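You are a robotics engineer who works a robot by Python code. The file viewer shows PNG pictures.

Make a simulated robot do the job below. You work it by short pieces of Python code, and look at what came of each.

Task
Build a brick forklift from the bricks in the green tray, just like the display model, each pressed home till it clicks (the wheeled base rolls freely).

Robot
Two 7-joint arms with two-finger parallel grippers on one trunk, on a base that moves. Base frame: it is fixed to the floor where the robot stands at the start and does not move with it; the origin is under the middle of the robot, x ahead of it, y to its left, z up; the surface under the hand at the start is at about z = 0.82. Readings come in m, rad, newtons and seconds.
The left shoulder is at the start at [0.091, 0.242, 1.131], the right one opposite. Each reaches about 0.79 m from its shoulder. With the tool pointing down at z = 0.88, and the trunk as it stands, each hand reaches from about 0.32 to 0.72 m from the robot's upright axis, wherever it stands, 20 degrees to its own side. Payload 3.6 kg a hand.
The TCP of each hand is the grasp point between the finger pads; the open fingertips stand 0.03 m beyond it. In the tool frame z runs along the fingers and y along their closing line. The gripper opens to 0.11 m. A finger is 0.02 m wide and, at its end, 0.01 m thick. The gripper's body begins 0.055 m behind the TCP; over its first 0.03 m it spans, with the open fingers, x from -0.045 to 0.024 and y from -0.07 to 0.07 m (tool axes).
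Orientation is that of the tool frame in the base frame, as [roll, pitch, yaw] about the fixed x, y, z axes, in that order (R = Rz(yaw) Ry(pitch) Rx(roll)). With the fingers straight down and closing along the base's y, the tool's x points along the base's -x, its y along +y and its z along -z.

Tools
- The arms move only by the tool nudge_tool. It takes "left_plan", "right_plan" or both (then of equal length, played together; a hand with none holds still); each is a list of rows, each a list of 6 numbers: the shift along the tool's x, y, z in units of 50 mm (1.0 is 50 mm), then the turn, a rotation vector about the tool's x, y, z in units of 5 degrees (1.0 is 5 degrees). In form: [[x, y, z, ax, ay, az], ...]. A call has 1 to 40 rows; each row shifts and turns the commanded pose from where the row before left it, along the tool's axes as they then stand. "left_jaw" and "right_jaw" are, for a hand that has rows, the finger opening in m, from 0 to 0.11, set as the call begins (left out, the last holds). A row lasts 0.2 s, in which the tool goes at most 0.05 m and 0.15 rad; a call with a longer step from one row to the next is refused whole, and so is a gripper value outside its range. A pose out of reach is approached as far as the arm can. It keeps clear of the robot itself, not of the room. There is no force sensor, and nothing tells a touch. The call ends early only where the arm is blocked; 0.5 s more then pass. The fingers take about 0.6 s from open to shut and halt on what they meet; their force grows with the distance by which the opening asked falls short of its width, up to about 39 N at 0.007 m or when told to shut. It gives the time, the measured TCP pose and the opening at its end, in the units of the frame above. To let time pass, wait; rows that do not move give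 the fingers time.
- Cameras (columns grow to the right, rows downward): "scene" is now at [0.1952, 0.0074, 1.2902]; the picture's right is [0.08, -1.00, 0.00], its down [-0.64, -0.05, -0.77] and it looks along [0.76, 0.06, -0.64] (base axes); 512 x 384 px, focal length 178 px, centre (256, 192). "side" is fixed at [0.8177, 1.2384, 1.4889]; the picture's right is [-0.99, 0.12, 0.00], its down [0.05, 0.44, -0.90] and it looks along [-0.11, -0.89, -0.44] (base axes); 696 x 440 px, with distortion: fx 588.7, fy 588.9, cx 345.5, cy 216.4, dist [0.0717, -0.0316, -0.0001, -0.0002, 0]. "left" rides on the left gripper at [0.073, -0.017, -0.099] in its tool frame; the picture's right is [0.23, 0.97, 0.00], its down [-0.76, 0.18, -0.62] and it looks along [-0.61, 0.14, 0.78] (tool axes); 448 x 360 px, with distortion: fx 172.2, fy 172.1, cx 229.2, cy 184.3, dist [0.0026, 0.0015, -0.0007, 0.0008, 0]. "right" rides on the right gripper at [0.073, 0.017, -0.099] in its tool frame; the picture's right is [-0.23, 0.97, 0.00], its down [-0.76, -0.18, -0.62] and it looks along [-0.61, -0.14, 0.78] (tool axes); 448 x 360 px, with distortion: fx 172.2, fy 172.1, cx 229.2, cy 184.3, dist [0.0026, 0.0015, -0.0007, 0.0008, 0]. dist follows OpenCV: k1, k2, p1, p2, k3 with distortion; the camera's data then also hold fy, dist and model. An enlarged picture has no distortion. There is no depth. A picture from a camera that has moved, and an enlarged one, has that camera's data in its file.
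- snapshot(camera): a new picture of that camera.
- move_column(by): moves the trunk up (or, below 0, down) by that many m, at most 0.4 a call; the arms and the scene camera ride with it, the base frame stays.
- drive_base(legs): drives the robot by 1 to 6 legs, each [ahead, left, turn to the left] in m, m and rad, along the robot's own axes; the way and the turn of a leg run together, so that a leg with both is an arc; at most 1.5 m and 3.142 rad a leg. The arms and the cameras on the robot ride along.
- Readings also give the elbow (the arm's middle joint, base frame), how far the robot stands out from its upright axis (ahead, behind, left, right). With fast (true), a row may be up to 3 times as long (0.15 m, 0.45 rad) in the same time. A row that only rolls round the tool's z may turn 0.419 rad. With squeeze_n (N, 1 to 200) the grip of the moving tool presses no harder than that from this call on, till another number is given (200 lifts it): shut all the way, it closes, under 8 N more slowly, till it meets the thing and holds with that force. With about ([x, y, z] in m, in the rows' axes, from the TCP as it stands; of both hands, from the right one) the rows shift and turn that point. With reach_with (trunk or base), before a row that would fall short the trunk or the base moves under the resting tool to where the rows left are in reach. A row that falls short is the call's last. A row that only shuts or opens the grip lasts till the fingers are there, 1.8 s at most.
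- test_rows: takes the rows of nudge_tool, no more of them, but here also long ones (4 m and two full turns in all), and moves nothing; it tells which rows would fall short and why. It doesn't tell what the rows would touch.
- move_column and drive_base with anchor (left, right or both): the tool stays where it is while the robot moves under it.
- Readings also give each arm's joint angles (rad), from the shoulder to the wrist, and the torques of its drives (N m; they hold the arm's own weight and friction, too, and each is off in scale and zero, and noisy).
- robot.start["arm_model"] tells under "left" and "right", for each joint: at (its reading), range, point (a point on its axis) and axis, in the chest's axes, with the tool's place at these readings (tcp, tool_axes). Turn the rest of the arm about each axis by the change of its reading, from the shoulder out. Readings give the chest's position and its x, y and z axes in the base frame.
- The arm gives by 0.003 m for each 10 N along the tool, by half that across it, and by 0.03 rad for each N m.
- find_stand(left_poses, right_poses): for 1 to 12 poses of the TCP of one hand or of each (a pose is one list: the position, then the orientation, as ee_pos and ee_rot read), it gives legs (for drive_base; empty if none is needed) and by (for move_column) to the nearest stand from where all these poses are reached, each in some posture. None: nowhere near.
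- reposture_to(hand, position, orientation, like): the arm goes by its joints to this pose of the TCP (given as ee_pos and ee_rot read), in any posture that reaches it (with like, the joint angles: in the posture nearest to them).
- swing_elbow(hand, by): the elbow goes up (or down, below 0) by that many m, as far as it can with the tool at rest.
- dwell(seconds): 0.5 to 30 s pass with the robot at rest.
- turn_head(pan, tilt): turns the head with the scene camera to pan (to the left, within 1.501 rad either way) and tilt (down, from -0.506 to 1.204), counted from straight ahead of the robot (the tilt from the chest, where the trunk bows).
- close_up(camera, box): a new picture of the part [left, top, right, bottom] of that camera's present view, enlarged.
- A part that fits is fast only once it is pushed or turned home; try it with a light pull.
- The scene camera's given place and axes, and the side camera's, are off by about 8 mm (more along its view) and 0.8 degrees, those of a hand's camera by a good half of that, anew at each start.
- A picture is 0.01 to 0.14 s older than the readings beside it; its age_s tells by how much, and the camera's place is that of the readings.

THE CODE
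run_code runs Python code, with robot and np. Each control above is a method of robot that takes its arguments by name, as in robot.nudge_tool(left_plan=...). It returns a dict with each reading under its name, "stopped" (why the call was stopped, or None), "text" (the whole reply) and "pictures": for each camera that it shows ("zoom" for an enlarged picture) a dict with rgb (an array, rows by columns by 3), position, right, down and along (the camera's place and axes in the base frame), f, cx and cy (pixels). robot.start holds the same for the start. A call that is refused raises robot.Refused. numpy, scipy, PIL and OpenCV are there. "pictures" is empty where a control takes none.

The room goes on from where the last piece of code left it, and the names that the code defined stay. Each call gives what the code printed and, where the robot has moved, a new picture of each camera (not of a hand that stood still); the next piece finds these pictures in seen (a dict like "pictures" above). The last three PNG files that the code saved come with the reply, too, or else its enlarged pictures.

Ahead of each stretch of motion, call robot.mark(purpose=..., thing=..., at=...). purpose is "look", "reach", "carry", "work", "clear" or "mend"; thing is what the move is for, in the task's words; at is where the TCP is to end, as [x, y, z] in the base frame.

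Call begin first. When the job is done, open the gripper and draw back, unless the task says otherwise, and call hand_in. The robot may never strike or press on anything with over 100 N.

Request:
begin()

```text
The code runs in /workdir/runs/start0.
time_s: 0.0
left_ee_pos: [0.4074, 0.2617, 1.1359]
left_ee_rot: [3.14, 0.001, -3.139]
left_finger_gap: 0.1102
left_joint angles: [2.58, 0.979, -1.887, 2.005, 2.861, -2.138, 1.74]
left_joint torques: [9.83, -4.08, 5.44, -2.73, -0.08, -0.02, 0.1]
left_elbow: [0.2295, 0.4848, 1.2664]
right_ee_pos: [0.4086, -0.0524, 1.1048]
right_ee_rot: [3.141, -0.003, -3.141]
right_finger_gap: 0.1101
right_joint angles: [2.314, 0.396, -1.646, 1.869, -1.66, 1.895, -2.3]
right_joint torques: [12.91, 1.44, 5.28, -3.26, 0.04, 0.03, -0.07]
right_elbow: [0.3486, -0.3344, 1.2828]
trunk travel left (down, up): [-0.248, 0.515]
robot x, y, heading: [0.0013, -0.0004, 0.006]
stands out: [0.468, 0.27, 0.556, 0.392]
chest position: [0.0717, 0.0, 1.1344]
chest axes: [[0.9801, 0.0, -0.1985], [0.0, 1.0, -0.0001], [0.1985, 0.0001, 0.9801]]
head pan, tilt: [0.079, 0.7]
at 0 s; pictures: scene, right, left, side
```

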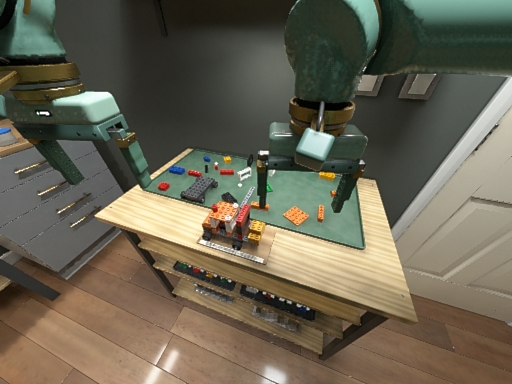

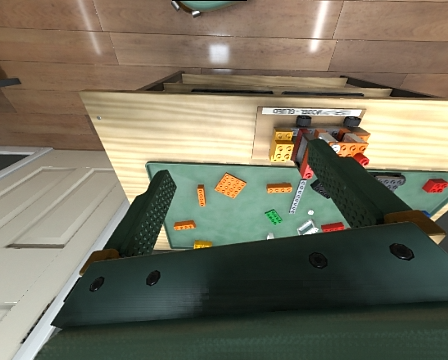

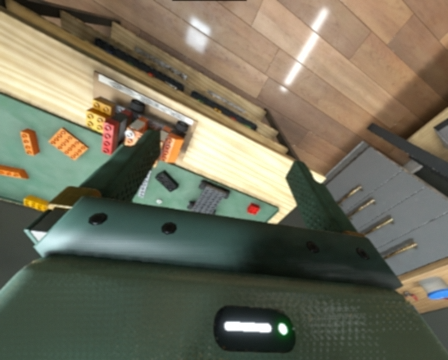

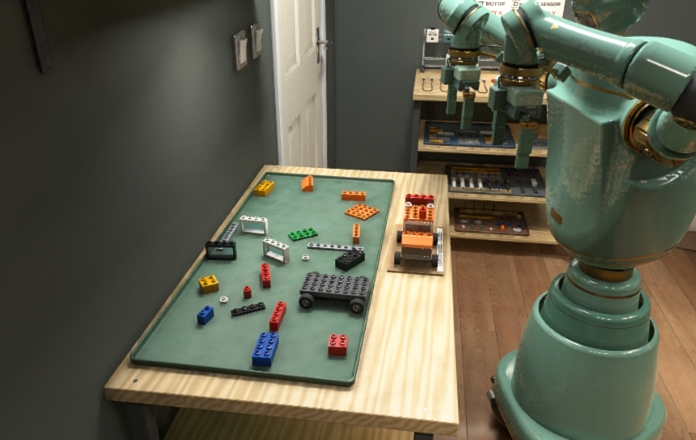

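```python
import json
from PIL import Image
print(robot.start.keys())
print(robot.start['arm_model'])
for k,v in robot.start['pictures'].items():
    print(k,{a:b for a,b in v.items() if a!='rgb'})
def save(im,name):
    Image.fromarray(im).save(name)
r=robot.close_up(camera='scene',box=[190,185,280,275])
print(r['text'])
print({a:b for a,b in r['pictures']['zoom'].items() if a!='rgb'}, r['pictures']['zoom']['rgb'].shape)
save(r['pictures']['zoom']['rgb'],'a.png')
r=robot.close_up(camera='side',box=[370,180,470,280])
save(r['pictures']['zoom']['rgb'],'b.png')
r=robot.close_up(camera='right',box=[250,95,380,195])
save(r['pictures']['zoom']['rgb'],'c.png')
```

```text
dict_keys(['stopped', 'text', 'time_s', 'left_ee_pos', 'left_ee_rot', 'left_finger_gap', 'left_joint angles', 'left_joint torques', 'left_elbow', 'right_ee_pos', 'right_ee_rot', 'right_finger_gap', 'right_joint angles', 'right_joint torques', 'right_elbow', 'trunk travel left (down, up)', 'robot x, y, heading', 'stands out', 'chest position', 'chest axes', 'head pan, tilt', 'pictures', 'arm_model'])
{'left': {'at': [2.57977, 0.97913, -1.886, 2.00538, 2.8599, -2.13873, 1.73957], 'range': [[-1.15192, 2.96706], [-0.40143, 2.56563], [-2.56563, 2.56563], [0.03491, 2.51327], [-2.86234, 2.86234], [-2.86234, 2.86234], [-3.00197, 3.00197]], 'point': [[0.0193, 0.1736, 0.0002], [0.0193, 0.2416, 0.0002], [0.0471, 0.3193, 0.0444], [0.1318, 0.4851, 0.1622], [0.1936, 0.424, 0.2046], [0.2904, 0.2614, 0.255], [0.3014, 0.2613, 0.2011]], 'axis': [[0.0, -1.0, -0.0001], [-0.8465, -0.0001, 0.5323], [-0.2969, -0.83, -0.4722], [0.6679, 0.173, -0.7239], [-0.4941, 0.8304, -0.2574], [-0.9366, 0.144, 0.3193], [-0.1999, 0.0005, 0.9798]], 'slides': [False, False, False, False, False, False, False], 'tcp': [0.3283, 0.2613, 0.0688], 'tool_axes':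 [[-0.9798, -0.0019, -0.1999], [-0.0017, 1.0, -0.0008], [0.1999, -0.0005, -0.9798]]}, 'right': {'at': [2.31431, 0.39654, -1.64637, 1.86837, -1.65928, 1.89525, -2.30052], 'range': [[-1.15192, 2.96706], [-0.40143, 2.56563], [-2.56563, 2.56563], [0.03491, 2.51327], [-2.86234, 2.86234], [-2.86234, 2.86234], [-3.00197, 3.00197]], 'point': [[0.0193, -0.1738, 0.0002], [0.0193, -0.2418, 0.0001], [0.0829, -0.278, 0.0586], [0.2408, -0.3355, 0.201], [0.2737, -0.247, 0.2214], [0.2974, -0.0526, 0.224], [0.3083, -0.0526, 0.1701]], 'axis': [[0.0, -1.0, -0.0001], [0.6772, 0.0001, -0.7358], [0.6787, -0.3863, 0.6246], [-0.6538, 0.0696, 0.7534], [0.1208, 0.9926, 0.0131], [-0.5338, 0.577, -0.6181], [0.198, 0.0, -0.9802]], 'slides': [False, False, False, False, False, False, False], 'tcp': [0.335, -0.0526, 0.0377], 'tool_axes': [[-0.9802, -0.0003, -0.198], [-0.0003, 1.0, 0.0], [0.198, 0.0, -0.9802]]}}
scene {'position': array([0.1952, 0.0074, 1.2902]), 'right': array([ 7.810e-02, -9.969e-01,  1.000e-04]), 'down': array([-0.642 , -0.0503, -0.765 ]), 'along': array([ 0.7627,  0.0597, -0.644 ]), 'f': 177.7, 'cx': 256.0, 'cy': 192.0, 'age_s': 0.046}
right {'position': array([ 0.3365, -0.0357,  1.2039]), 'right': array([0.2262, 0.9741, 0.0011]), 'down': array([ 0.7625, -0.1777,  0.6221]), 'along': array([ 0.6061, -0.1399, -0.783 ]), 'f': 172.2, 'cx': 229.2, 'cy': 184.3, 'fy': 172.1, 'dist': array([ 0.0026,  0.0015, -0.0007,  0.0008,  0.    ]), 'model': 'radial', 'age_s': 0.031}
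left {'position': array([0.3343, 0.2437, 1.2349]), 'right': array([-0.2291,  0.9734, -0.    ]), 'down': array([0.7603, 0.1789, 0.6244]), 'along': array([ 0.6078,  0.143 , -0.7811]), 'f': 172.2, 'cx': 229.2, 'cy': 184.3, 'fy': 172.1, 'dist': array([ 0.0026,  0.0015, -0.0007,  0.0008,  0.    ]), 'model': 'radial', 'age_s': 0.048}
side {'position': array([0.8177, 1.2384, 1.4889]), 'right': array([-0.9927,  0.1206,  0.    ]), 'down': array([ 0.0534,  0.4395, -0.8967]), 'along': array([-0.1081, -0.8901, -0.4427]), 'f': 588.7, 'cx': 345.5, 'cy': 216.4, 'fy': 588.9, 'dist': array([ 0.0717, -0.0316, -0.0001, -0.0002,  0.    ]), 'model': 'radial', 'age_s': 0.031}
4.27 times; it has an f, cx and cy of its own
{'position': array([0.1952, 0.0074, 1.2902]), 'right': array([ 7.810e-02, -9.969e-01,  1.000e-04]), 'down': array([-0.642 , -0.0503, -0.765 ]), 'along': array([ 0.7627,  0.0597, -0.644 ]), 'f': 758.2, 'cx': 345.6, 'cy': 29.9, 'age_s': 0.046} (384, 512, 3)
at 0 s; pictures: a.png, b.png, c.png
```

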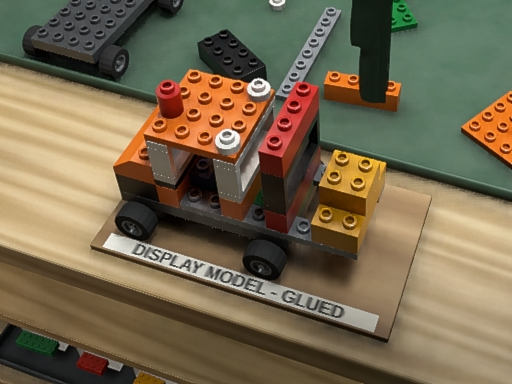

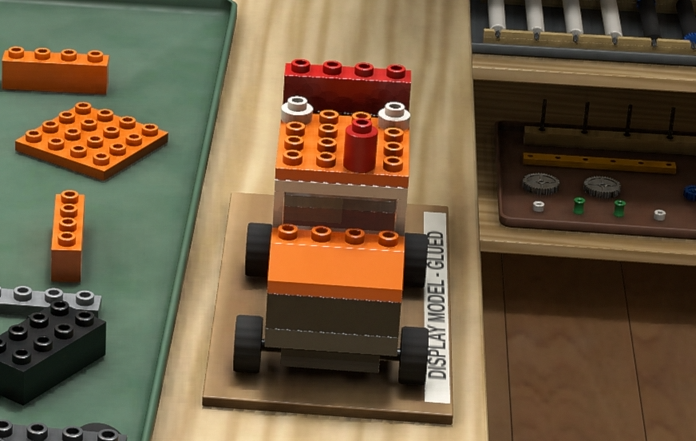

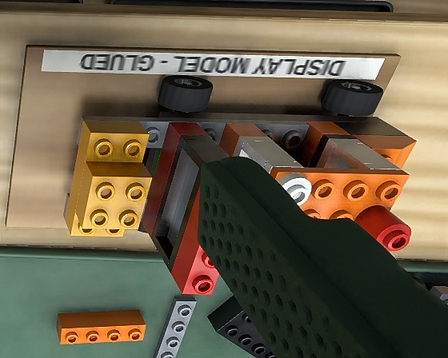

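```python
Z={}
def zoom(cam,box,name,scale=2):
    r=robot.close_up(camera=cam,box=box)
    p=r['pictures']['zoom']
    Z[name]=p
    im=Image.fromarray(p['rgb'])
    if scale!=1: im=im.resize((im.width*scale,im.height*scale),Image.LANCZOS)
    im.save(name+'.png')
    print(name,r['text'],p['rgb'].shape)
    return p
zoom('scene',[196,192,276,252],'m1')
zoom('side',[185,170,405,310],'t1')
zoom('side',[160,260,390,400],'t2')
```

```text
m1 6.40 times; it has an f, cx and cy of its own (384, 512, 3)
t1 3.15 times; it has an f, cx and cy of its own (441, 696, 3)
t2 3.04 times; it has an f, cx and cy of its own (441, 696, 3)
at 0 s; pictures: m1.png, t1.png, t2.png
```

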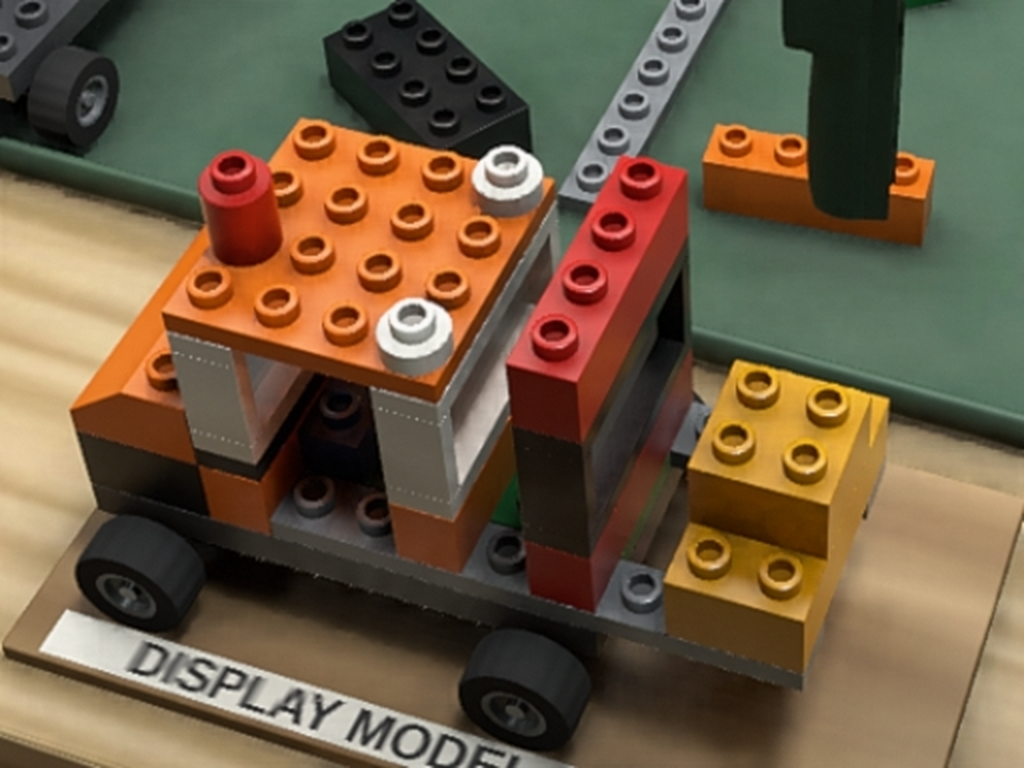

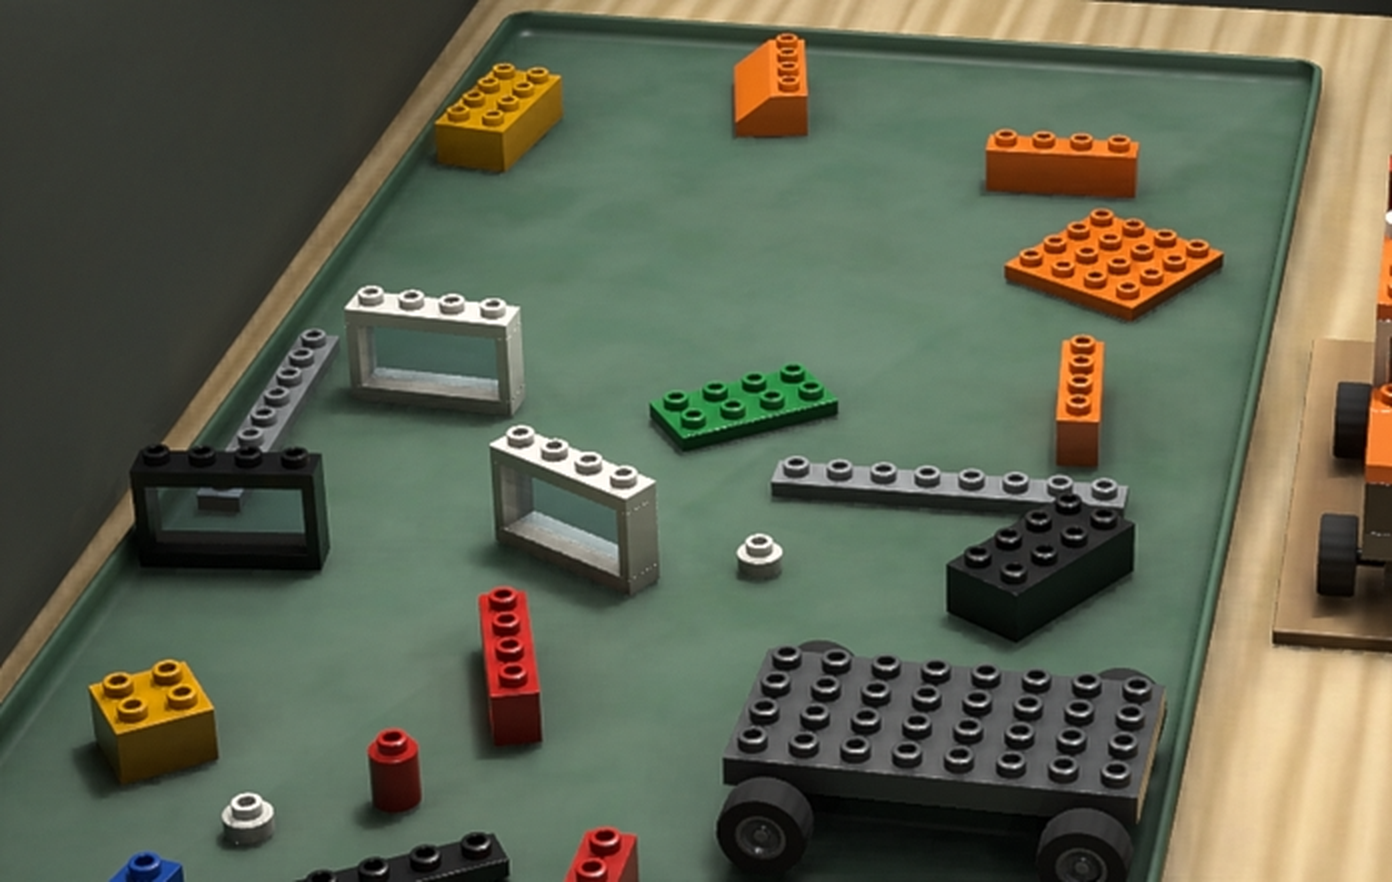

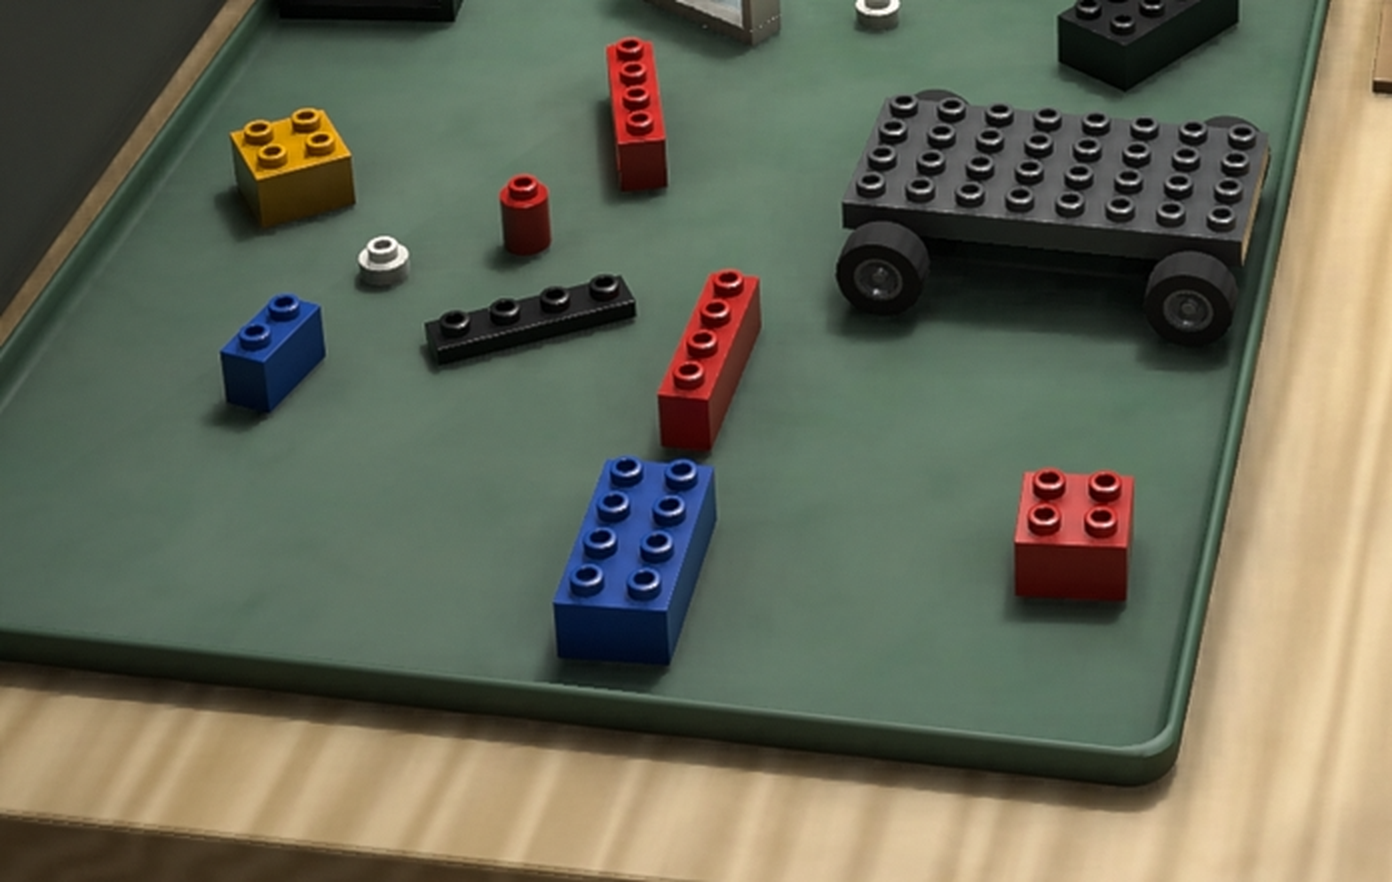

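```python
zoom('left',[80,85,200,181],'m2')
zoom('right',[265,108,375,196],'m3')
zoom('scene',[150,140,260,222],'t3')
```

```text
m2 3.74 times; it has an f, cx and cy of its own (358, 448, 3)
m3 4.08 times; it has an f, cx and cy of its own (358, 448, 3)
t3 4.66 times; it has an f, cx and cy of its own (384, 512, 3)
at 0 s; pictures: m2.png, m3.png, t3.png
```

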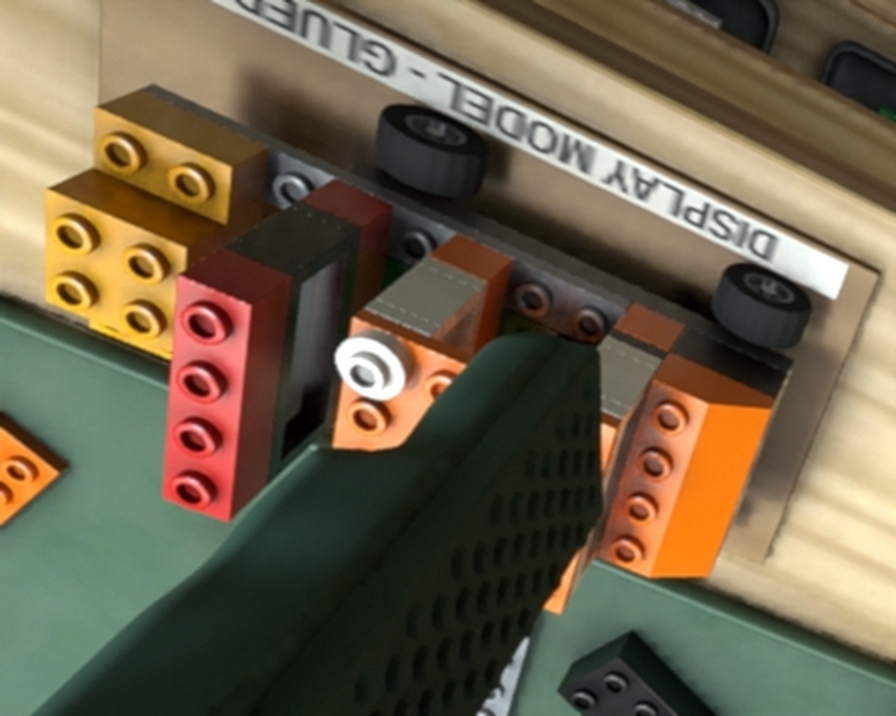

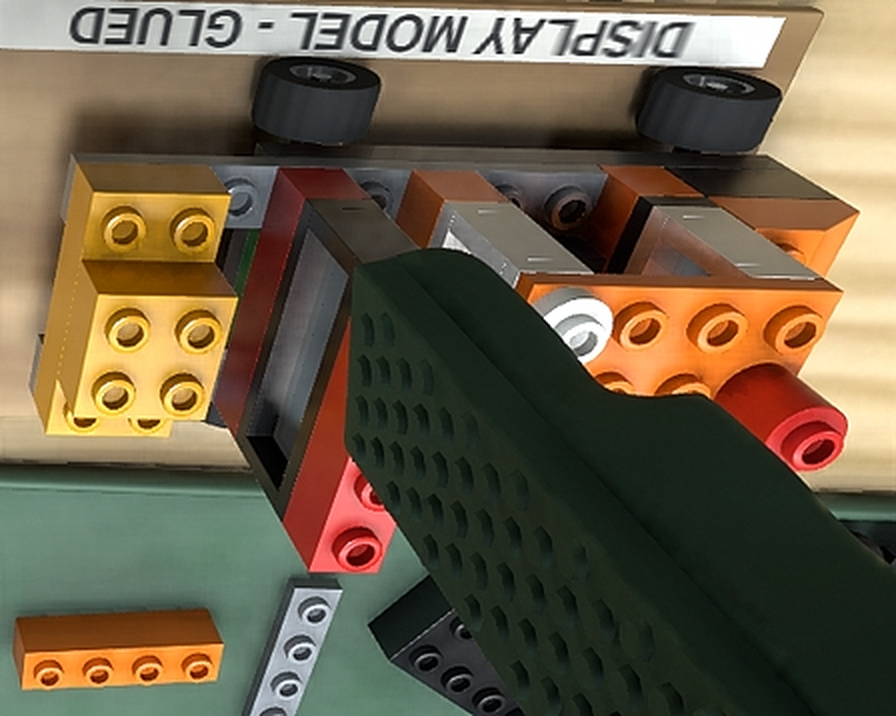

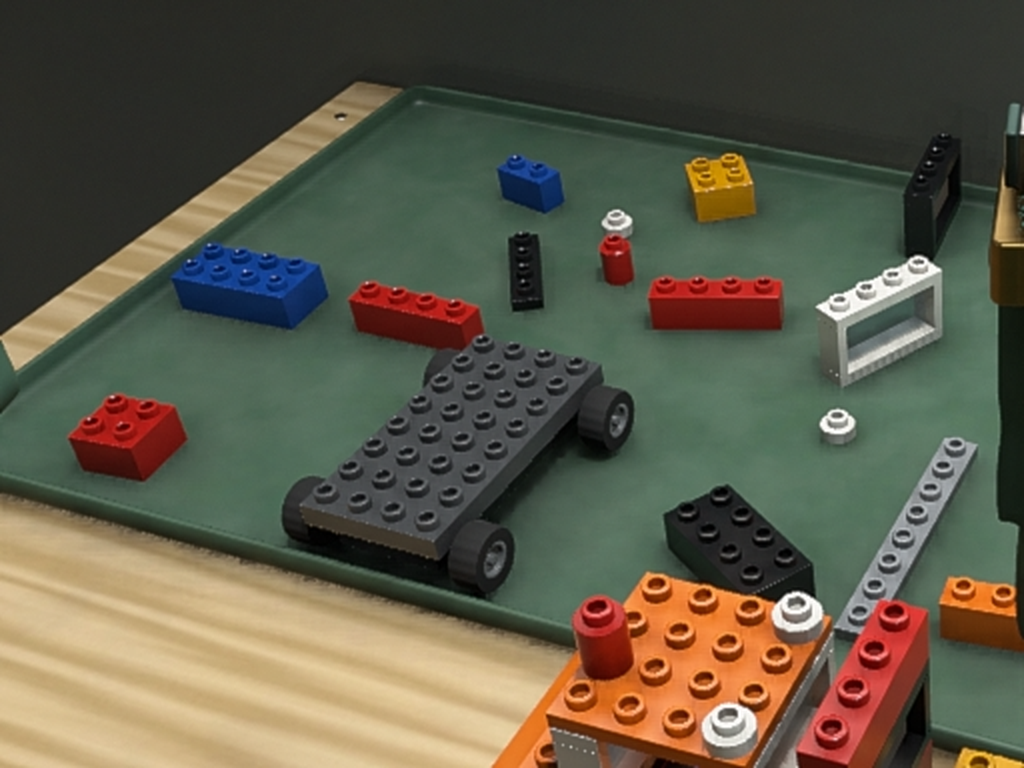

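```python
import time, cv2, os
print(os.cpu_count())
from scipy.spatial.transform import Rotation as Rot
from scipy.optimize import least_squares
def camR(p):
    R=np.stack([p['right'],p['down'],p['along']],1)
    u,s,vt=np.linalg.svd(R); return u@vt
def ray(p,u,v,s=1):
    u=(u+0.5)/s-0.5 ; v=(v+0.5)/s-0.5
    d=camR(p)@np.array([(u-p['cx'])/p['f'],(v-p['cy'])/p['f'],1]); return np.array(p['position']),d/np.linalg.norm(d)
def tri(rays):
    A=np.zeros((3,3));b=np.zeros(3)
    for o,d in rays:
        M=np.eye(3)-np.outer(d,d);A+=M;b+=M@o
    x=np.linalg.solve(A,b)
    return x,[np.linalg.norm(np.cross(x-o,d)) for o,d in rays]
def onz(p,u,v,z,s=1):
    o,d=ray(p,u,v,s); return o+d*(z-o[2])/d[2]
# base corner studs
pairs={'far-left':((870,181),(483,342)),'far-right':((903,104),(577,364)),'near-left':((1220,215),(325,491)),'near-right':((1242,134),(428,517))}
P={}
for k,(a,b) in pairs.items():
    x,e=tri([ray(Z['t2'],*a,2),ray(Z['t3'],*b,2)]);P[k]=x;print(k,x.round(4),np.round(e,4))
print(np.linalg.norm(P['far-left']-P['near-left'])/7,np.linalg.norm(P['far-left']-P['far-right'])/3)
S0=robot.start['pictures']
for nm,(u,v) in {'tb1':(104,390),'tb2':(459,428),'tb3':(446,173),'tb4':(265,165)}.items():
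    print(nm,onz(S0['side'],u,v,0.82).round(3))
for nm,(u,v) in {'tr1':(130,360),'tr2':(352,385),'tr3':(394,181),'tr4':(257,173)}.items():
    print(nm,onz(S0['side'],u,v,0.825).round(3))
for nm,(u,v) in {'yel24':(498,95),'slope':(775,70),'or1':(1063,142),'roof':(1113,260),'or2':(1080,375),'ww1':(432,300),'green':(744,398),'grey1':(950,478),'grey2':(270,410),'bw':(226,455),'ww2':(572,457),'wr1':(759,545),'blk24':(1040,540),'red1':(508,636),'yel22':(150,690),'redr':(394,738),'wr2':(247,803)}.items():
    print(nm,onz(Z['t1'],u,v,0.838,2).round(3))
for nm,(u,v) in {'blue12':(270,320),'blkpl':(530,303),'red2':(708,326),'blue24':(634,524),'red22':(1074,500)}.items():
    print(nm,onz(Z['t2'],u,v,0.838,2).round(3))
print(onz(Z['m1'],380,240,0.92,2))
```

```text
2
far-left [0.7811 0.2784 0.8653] [0.0003 0.0003]
far-right [0.7679 0.2324 0.8649] [0.0001 0.0001]
near-left [0.6745 0.3093 0.8652] [0.0008 0.0008]
near-right [0.6611 0.2631 0.8654] [0.0015 0.0015]
0.01585991658854969 0.015930917214751903
tb1 [1.116 0.472 0.82 ]
tb2 [0.573 0.619 0.82 ]
tb3 [ 0.318 -0.364  0.82 ]
tb4 [ 0.86  -0.496  0.82 ]
tr1 [1.087 0.408 0.825]
tr2 [0.719 0.514 0.825]
tr3 [ 0.488 -0.31   0.825]
tr4 [ 0.883 -0.42   0.825]
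yel24 [ 0.861 -0.294  0.838]
slope [ 0.738 -0.308  0.838]
or1 [ 0.619 -0.213  0.838]
roof [ 0.615 -0.095  0.838]
or2 [0.642 0.003 0.838]
ww1 [ 0.887 -0.091  0.838]
green [0.769 0.006 0.838]
grey1 [0.699 0.077 0.838]
grey2 [ 0.945 -0.006  0.838]
bw [0.959 0.028 0.838]
ww2 [0.834 0.044 0.838]
wr1 [0.77  0.116 0.838]
blk24 [0.673 0.124 0.838]
red1 [0.857 0.166 0.838]
yel22 [0.972 0.186 0.838]
redr [0.893 0.224 0.838]
wr2 [0.937 0.256 0.838]
blue12 [0.969 0.292 0.838]
blkpl [0.889 0.293 0.838]
red2 [0.834 0.312 0.838]
blue24 [0.857 0.406 0.838]
red22 [0.731 0.411 0.838]
[0.54353948 0.1221852  0.92      ]
at 0 s; pictures: none, as the robot has not moved
```

```python
def rot_down(yaw):  # yaw: heading of the tool's -x (camera on the near side)
    return [np.pi,0,np.pi+yaw]
y0=np.radians(-15)
def pose(x,y,z,yaw=y0): return [x,y,z]+rot_down(yaw)
for L,R in [([pose(0.72,0.27,0.89),pose(0.969,0.292,0.857),pose(0.972,0.186,0.857)],[pose(0.861,-0.294,0.857),pose(0.945,-0.006,0.857),pose(0.72,0.27,0.89)]),
            ([pose(0.969,0.292,0.857)],None),(None,[pose(0.945,-0.006,0.857)]),([pose(0.72,0.27,0.89)],None)]:
    kw={}
    if L: kw['left_poses']=L
    if R: kw['right_poses']=R
    r=robot.find_stand(**kw); print(r['text'])
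zoom('side',[440,200,696,440],'rb',1)
zoom('side',[0,100,400,440],'wall',1)
r=robot.snapshot(camera='scene'); Image.fromarray(r['pictures']['scene']['rgb']).resize((1280,960),Image.LANCZOS).save('sc.png')
```

```text
legs: None
by: None
legs: [[0.225, 0.225, 0.0], [0.0, 0.0, -1.047]]
by: -0.1
legs: [[0.225, 0.225, 0.0], [0.0, 0.0, 0.524]]
by: -0.1
legs: [[0.15, 0.0, 0.0]]
by: 0.0
rb 1.85 times; it has an f, cx and cy of its own (441, 696, 3)
wall 1.31 times; it has an f, cx and cy of its own (441, 696, 3)
at 0 s; pictures: scene, side, rb.png, wall.png, sc.png
```

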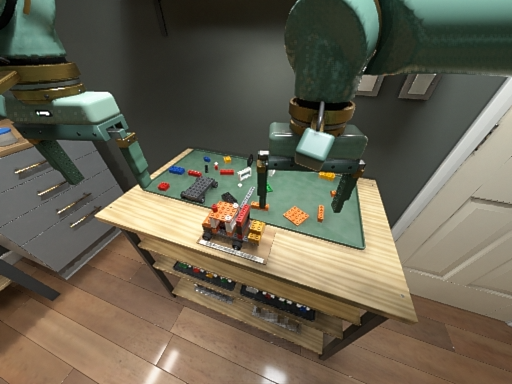

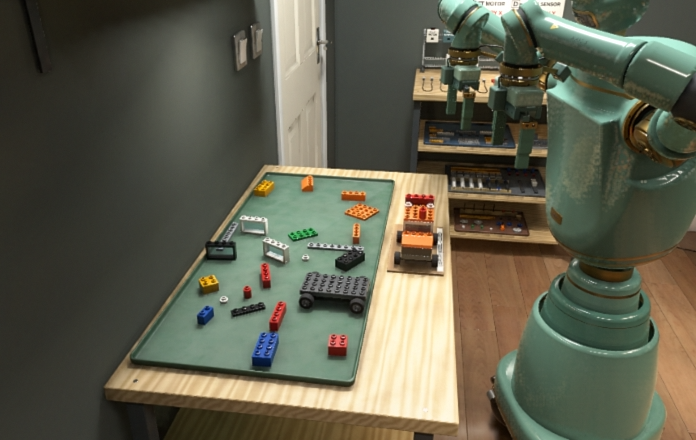

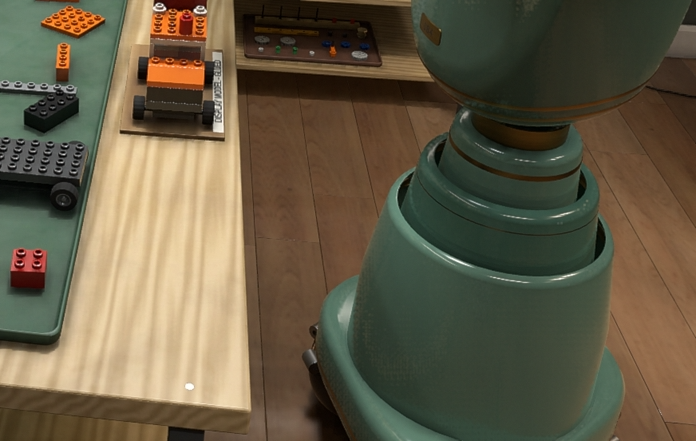

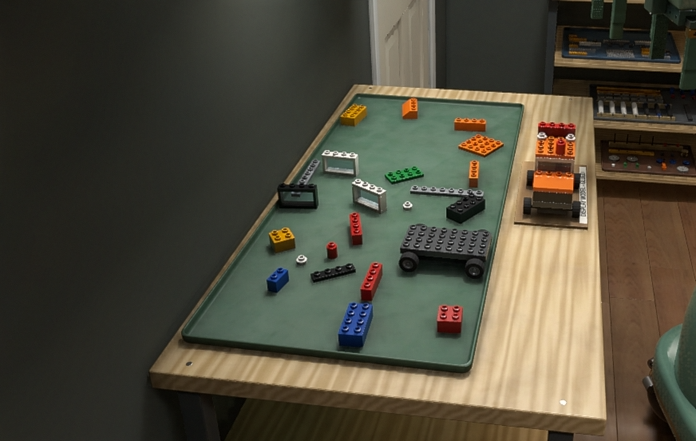

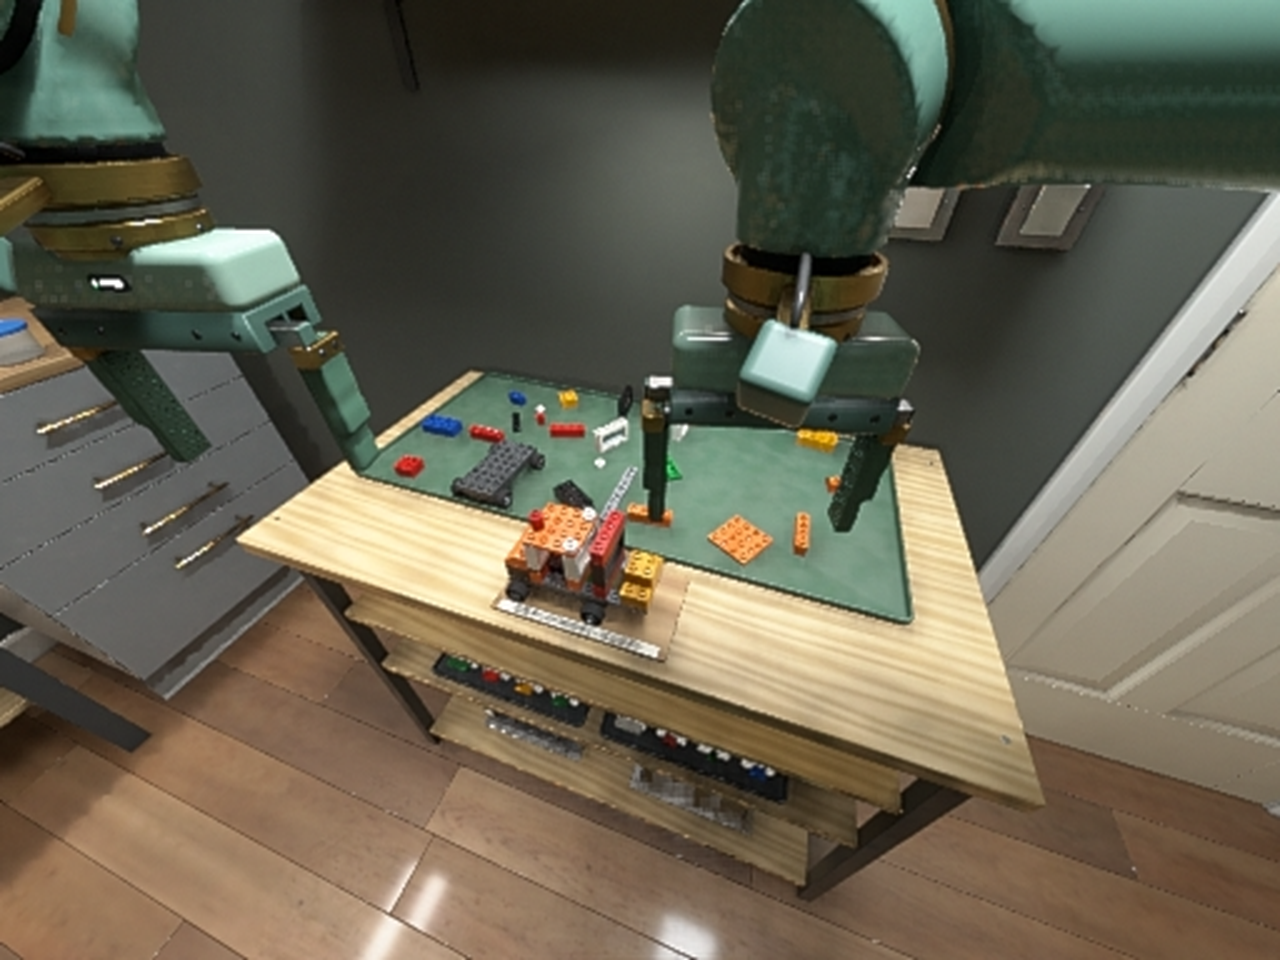

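```python
def Rof(rpy): return Rot.from_euler('xyz',rpy).as_matrix()
ST=dict(robot.start)
def rows_to(p0,R0,p1,R1,n=1):
    rows=[];R=R0.copy();p=np.array(p0,float)
    rv=Rot.from_matrix(R0.T@R1).as_rotvec()/n
    dp=(np.array(p1)-p)/n
    for i in range(n):
        rows.append(list(R.T@dp/0.05)+list(np.degrees(rv)/5))
        R=R@Rot.from_rotvec(rv).as_matrix()
    return rows
for x in (0.66,0.72,0.76,0.80,0.84,0.88,0.92):
    r=robot.test_rows(left_plan=rows_to(ST['left_ee_pos'],Rof(ST['left_ee_rot']),[x,0.25,0.857],Rof(rot_down(0)),4))
    print(x,r['text'])
print(onz(Z['rb'],303,355,0.06),onz(Z['rb'],320,320,0.2))
# table legs/shelves
sc=S0['scene']
print('legs',onz(sc,432/2.5,742/2.5,0),onz(sc,800/2.5,895/2.5,0))
print('table',[onz(sc,u/2.5,v/2.5,0.82).round(3) for u,v in [(237,540),(1043,802),(938,451),(470,371)]])
```

```text
0.66 every row is in reach
0.72 left hand would fall short: row 4 (row 4: the arm is stretched; short by 0.039 m and 0.0 rad; the last pose is in reach with the trunk moved by -0.2 m; with reach_with the robot looks for a place from which the rows are in reach)
0.76 left hand would fall short: row 4 (row 4: the arm is stretched; short by 0.086 m and 0.0 rad; the last pose is in reach with the trunk moved by -0.2 m; with reach_with the robot looks for a place from which the rows are in reach)
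0.8 left hand would fall short: row 3, 4 (row 3: the arm is stretched; short by 0.01 m and 0.0 rad; no clear posture reaches the last pose from here; it does with the base 0.1 m ahead and 0.0 to the left and the trunk moved by -0.15; with reach_with the robot looks for a place from which the rows are in reach)
0.84 left hand would fall short: row 3, 4 (row 3: the arm is stretched; short by 0.045 m and 0.0 rad; no clear posture reaches the last pose from here; it does with the base 0.2 m ahead and 0.0 to the left; with reach_with the robot looks for a place from which the rows are in reach)
0.88 left hand would fall short: row 3, 4 (row 3: the arm is stretched; short by 0.08 m and 0.0 rad; no clear posture reaches the last pose from here; it does with the base 0.2 m ahead and 0.0 to the left and the trunk moved by -0.15; with reach_with the robot looks for a place from which the rows are in reach)
0.92 left hand would fall short: row 3, 4 (row 3: the arm is stretched; short by 0.113 m and 0.0 rad; no clear posture reaches the last pose from here; it does with the base 0.3 m ahead and 0.0 to the left; with reach_with the robot looks for a place from which the rows are in reach)
[ 0.15557294 -0.23358582  0.06      ] [ 0.16271876 -0.16855174  0.2       ]
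legs [0.60456695 0.59262816 0.        ] [ 0.376644   -0.32154196  0.        ]
table [array([0.576, 0.61 , 0.82 ]), array([ 0.34 , -0.338,  0.82 ]), array([ 0.874, -0.472,  0.82 ]), array([1.113, 0.475, 0.82 ])]
at 0 s; pictures: scene, side
```

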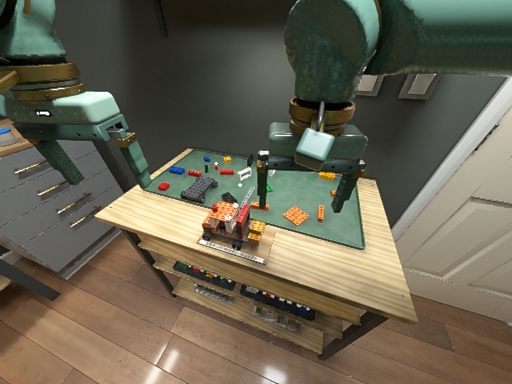

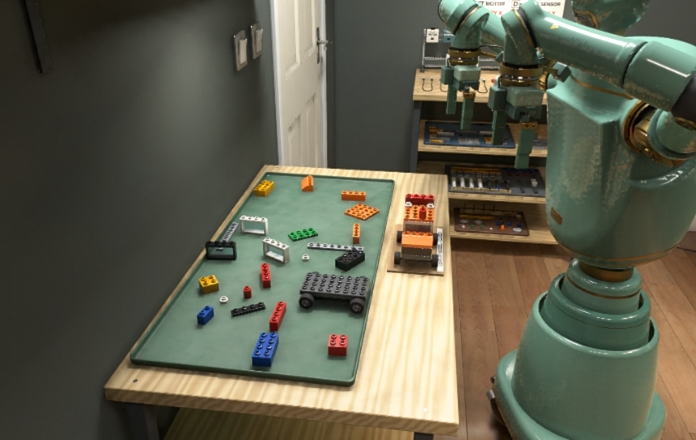

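```python
def bright(name,crop,k=4,g=0.5,out=None):
    a=Z[name]['rgb'][crop[1]:crop[3],crop[0]:crop[2]].astype(float)/255
    a=(a**g*255).astype(np.uint8)
    Image.fromarray(a).resize((a.shape[1]*k,a.shape[0]*k),Image.BICUBIC).save(out or name+'_b.png')
bright('m1',(110,150,370,320),4,0.5)
zoom('right',[290,112,364,172],'m4',1)
bright('m4',(0,0,448,358),2,0.55,'m4.png')
zoom('right',[262,118,336,178],'m5',1)
bright('m5',(0,0,448,358),2,0.55,'m5.png')
```

```text
m4 5.98 times; it has an f, cx and cy of its own (358, 448, 3)
m5 5.98 times; it has an f, cx and cy of its own (358, 448, 3)
at 0 s; pictures: m1_b.png, m4.png, m5.png
```

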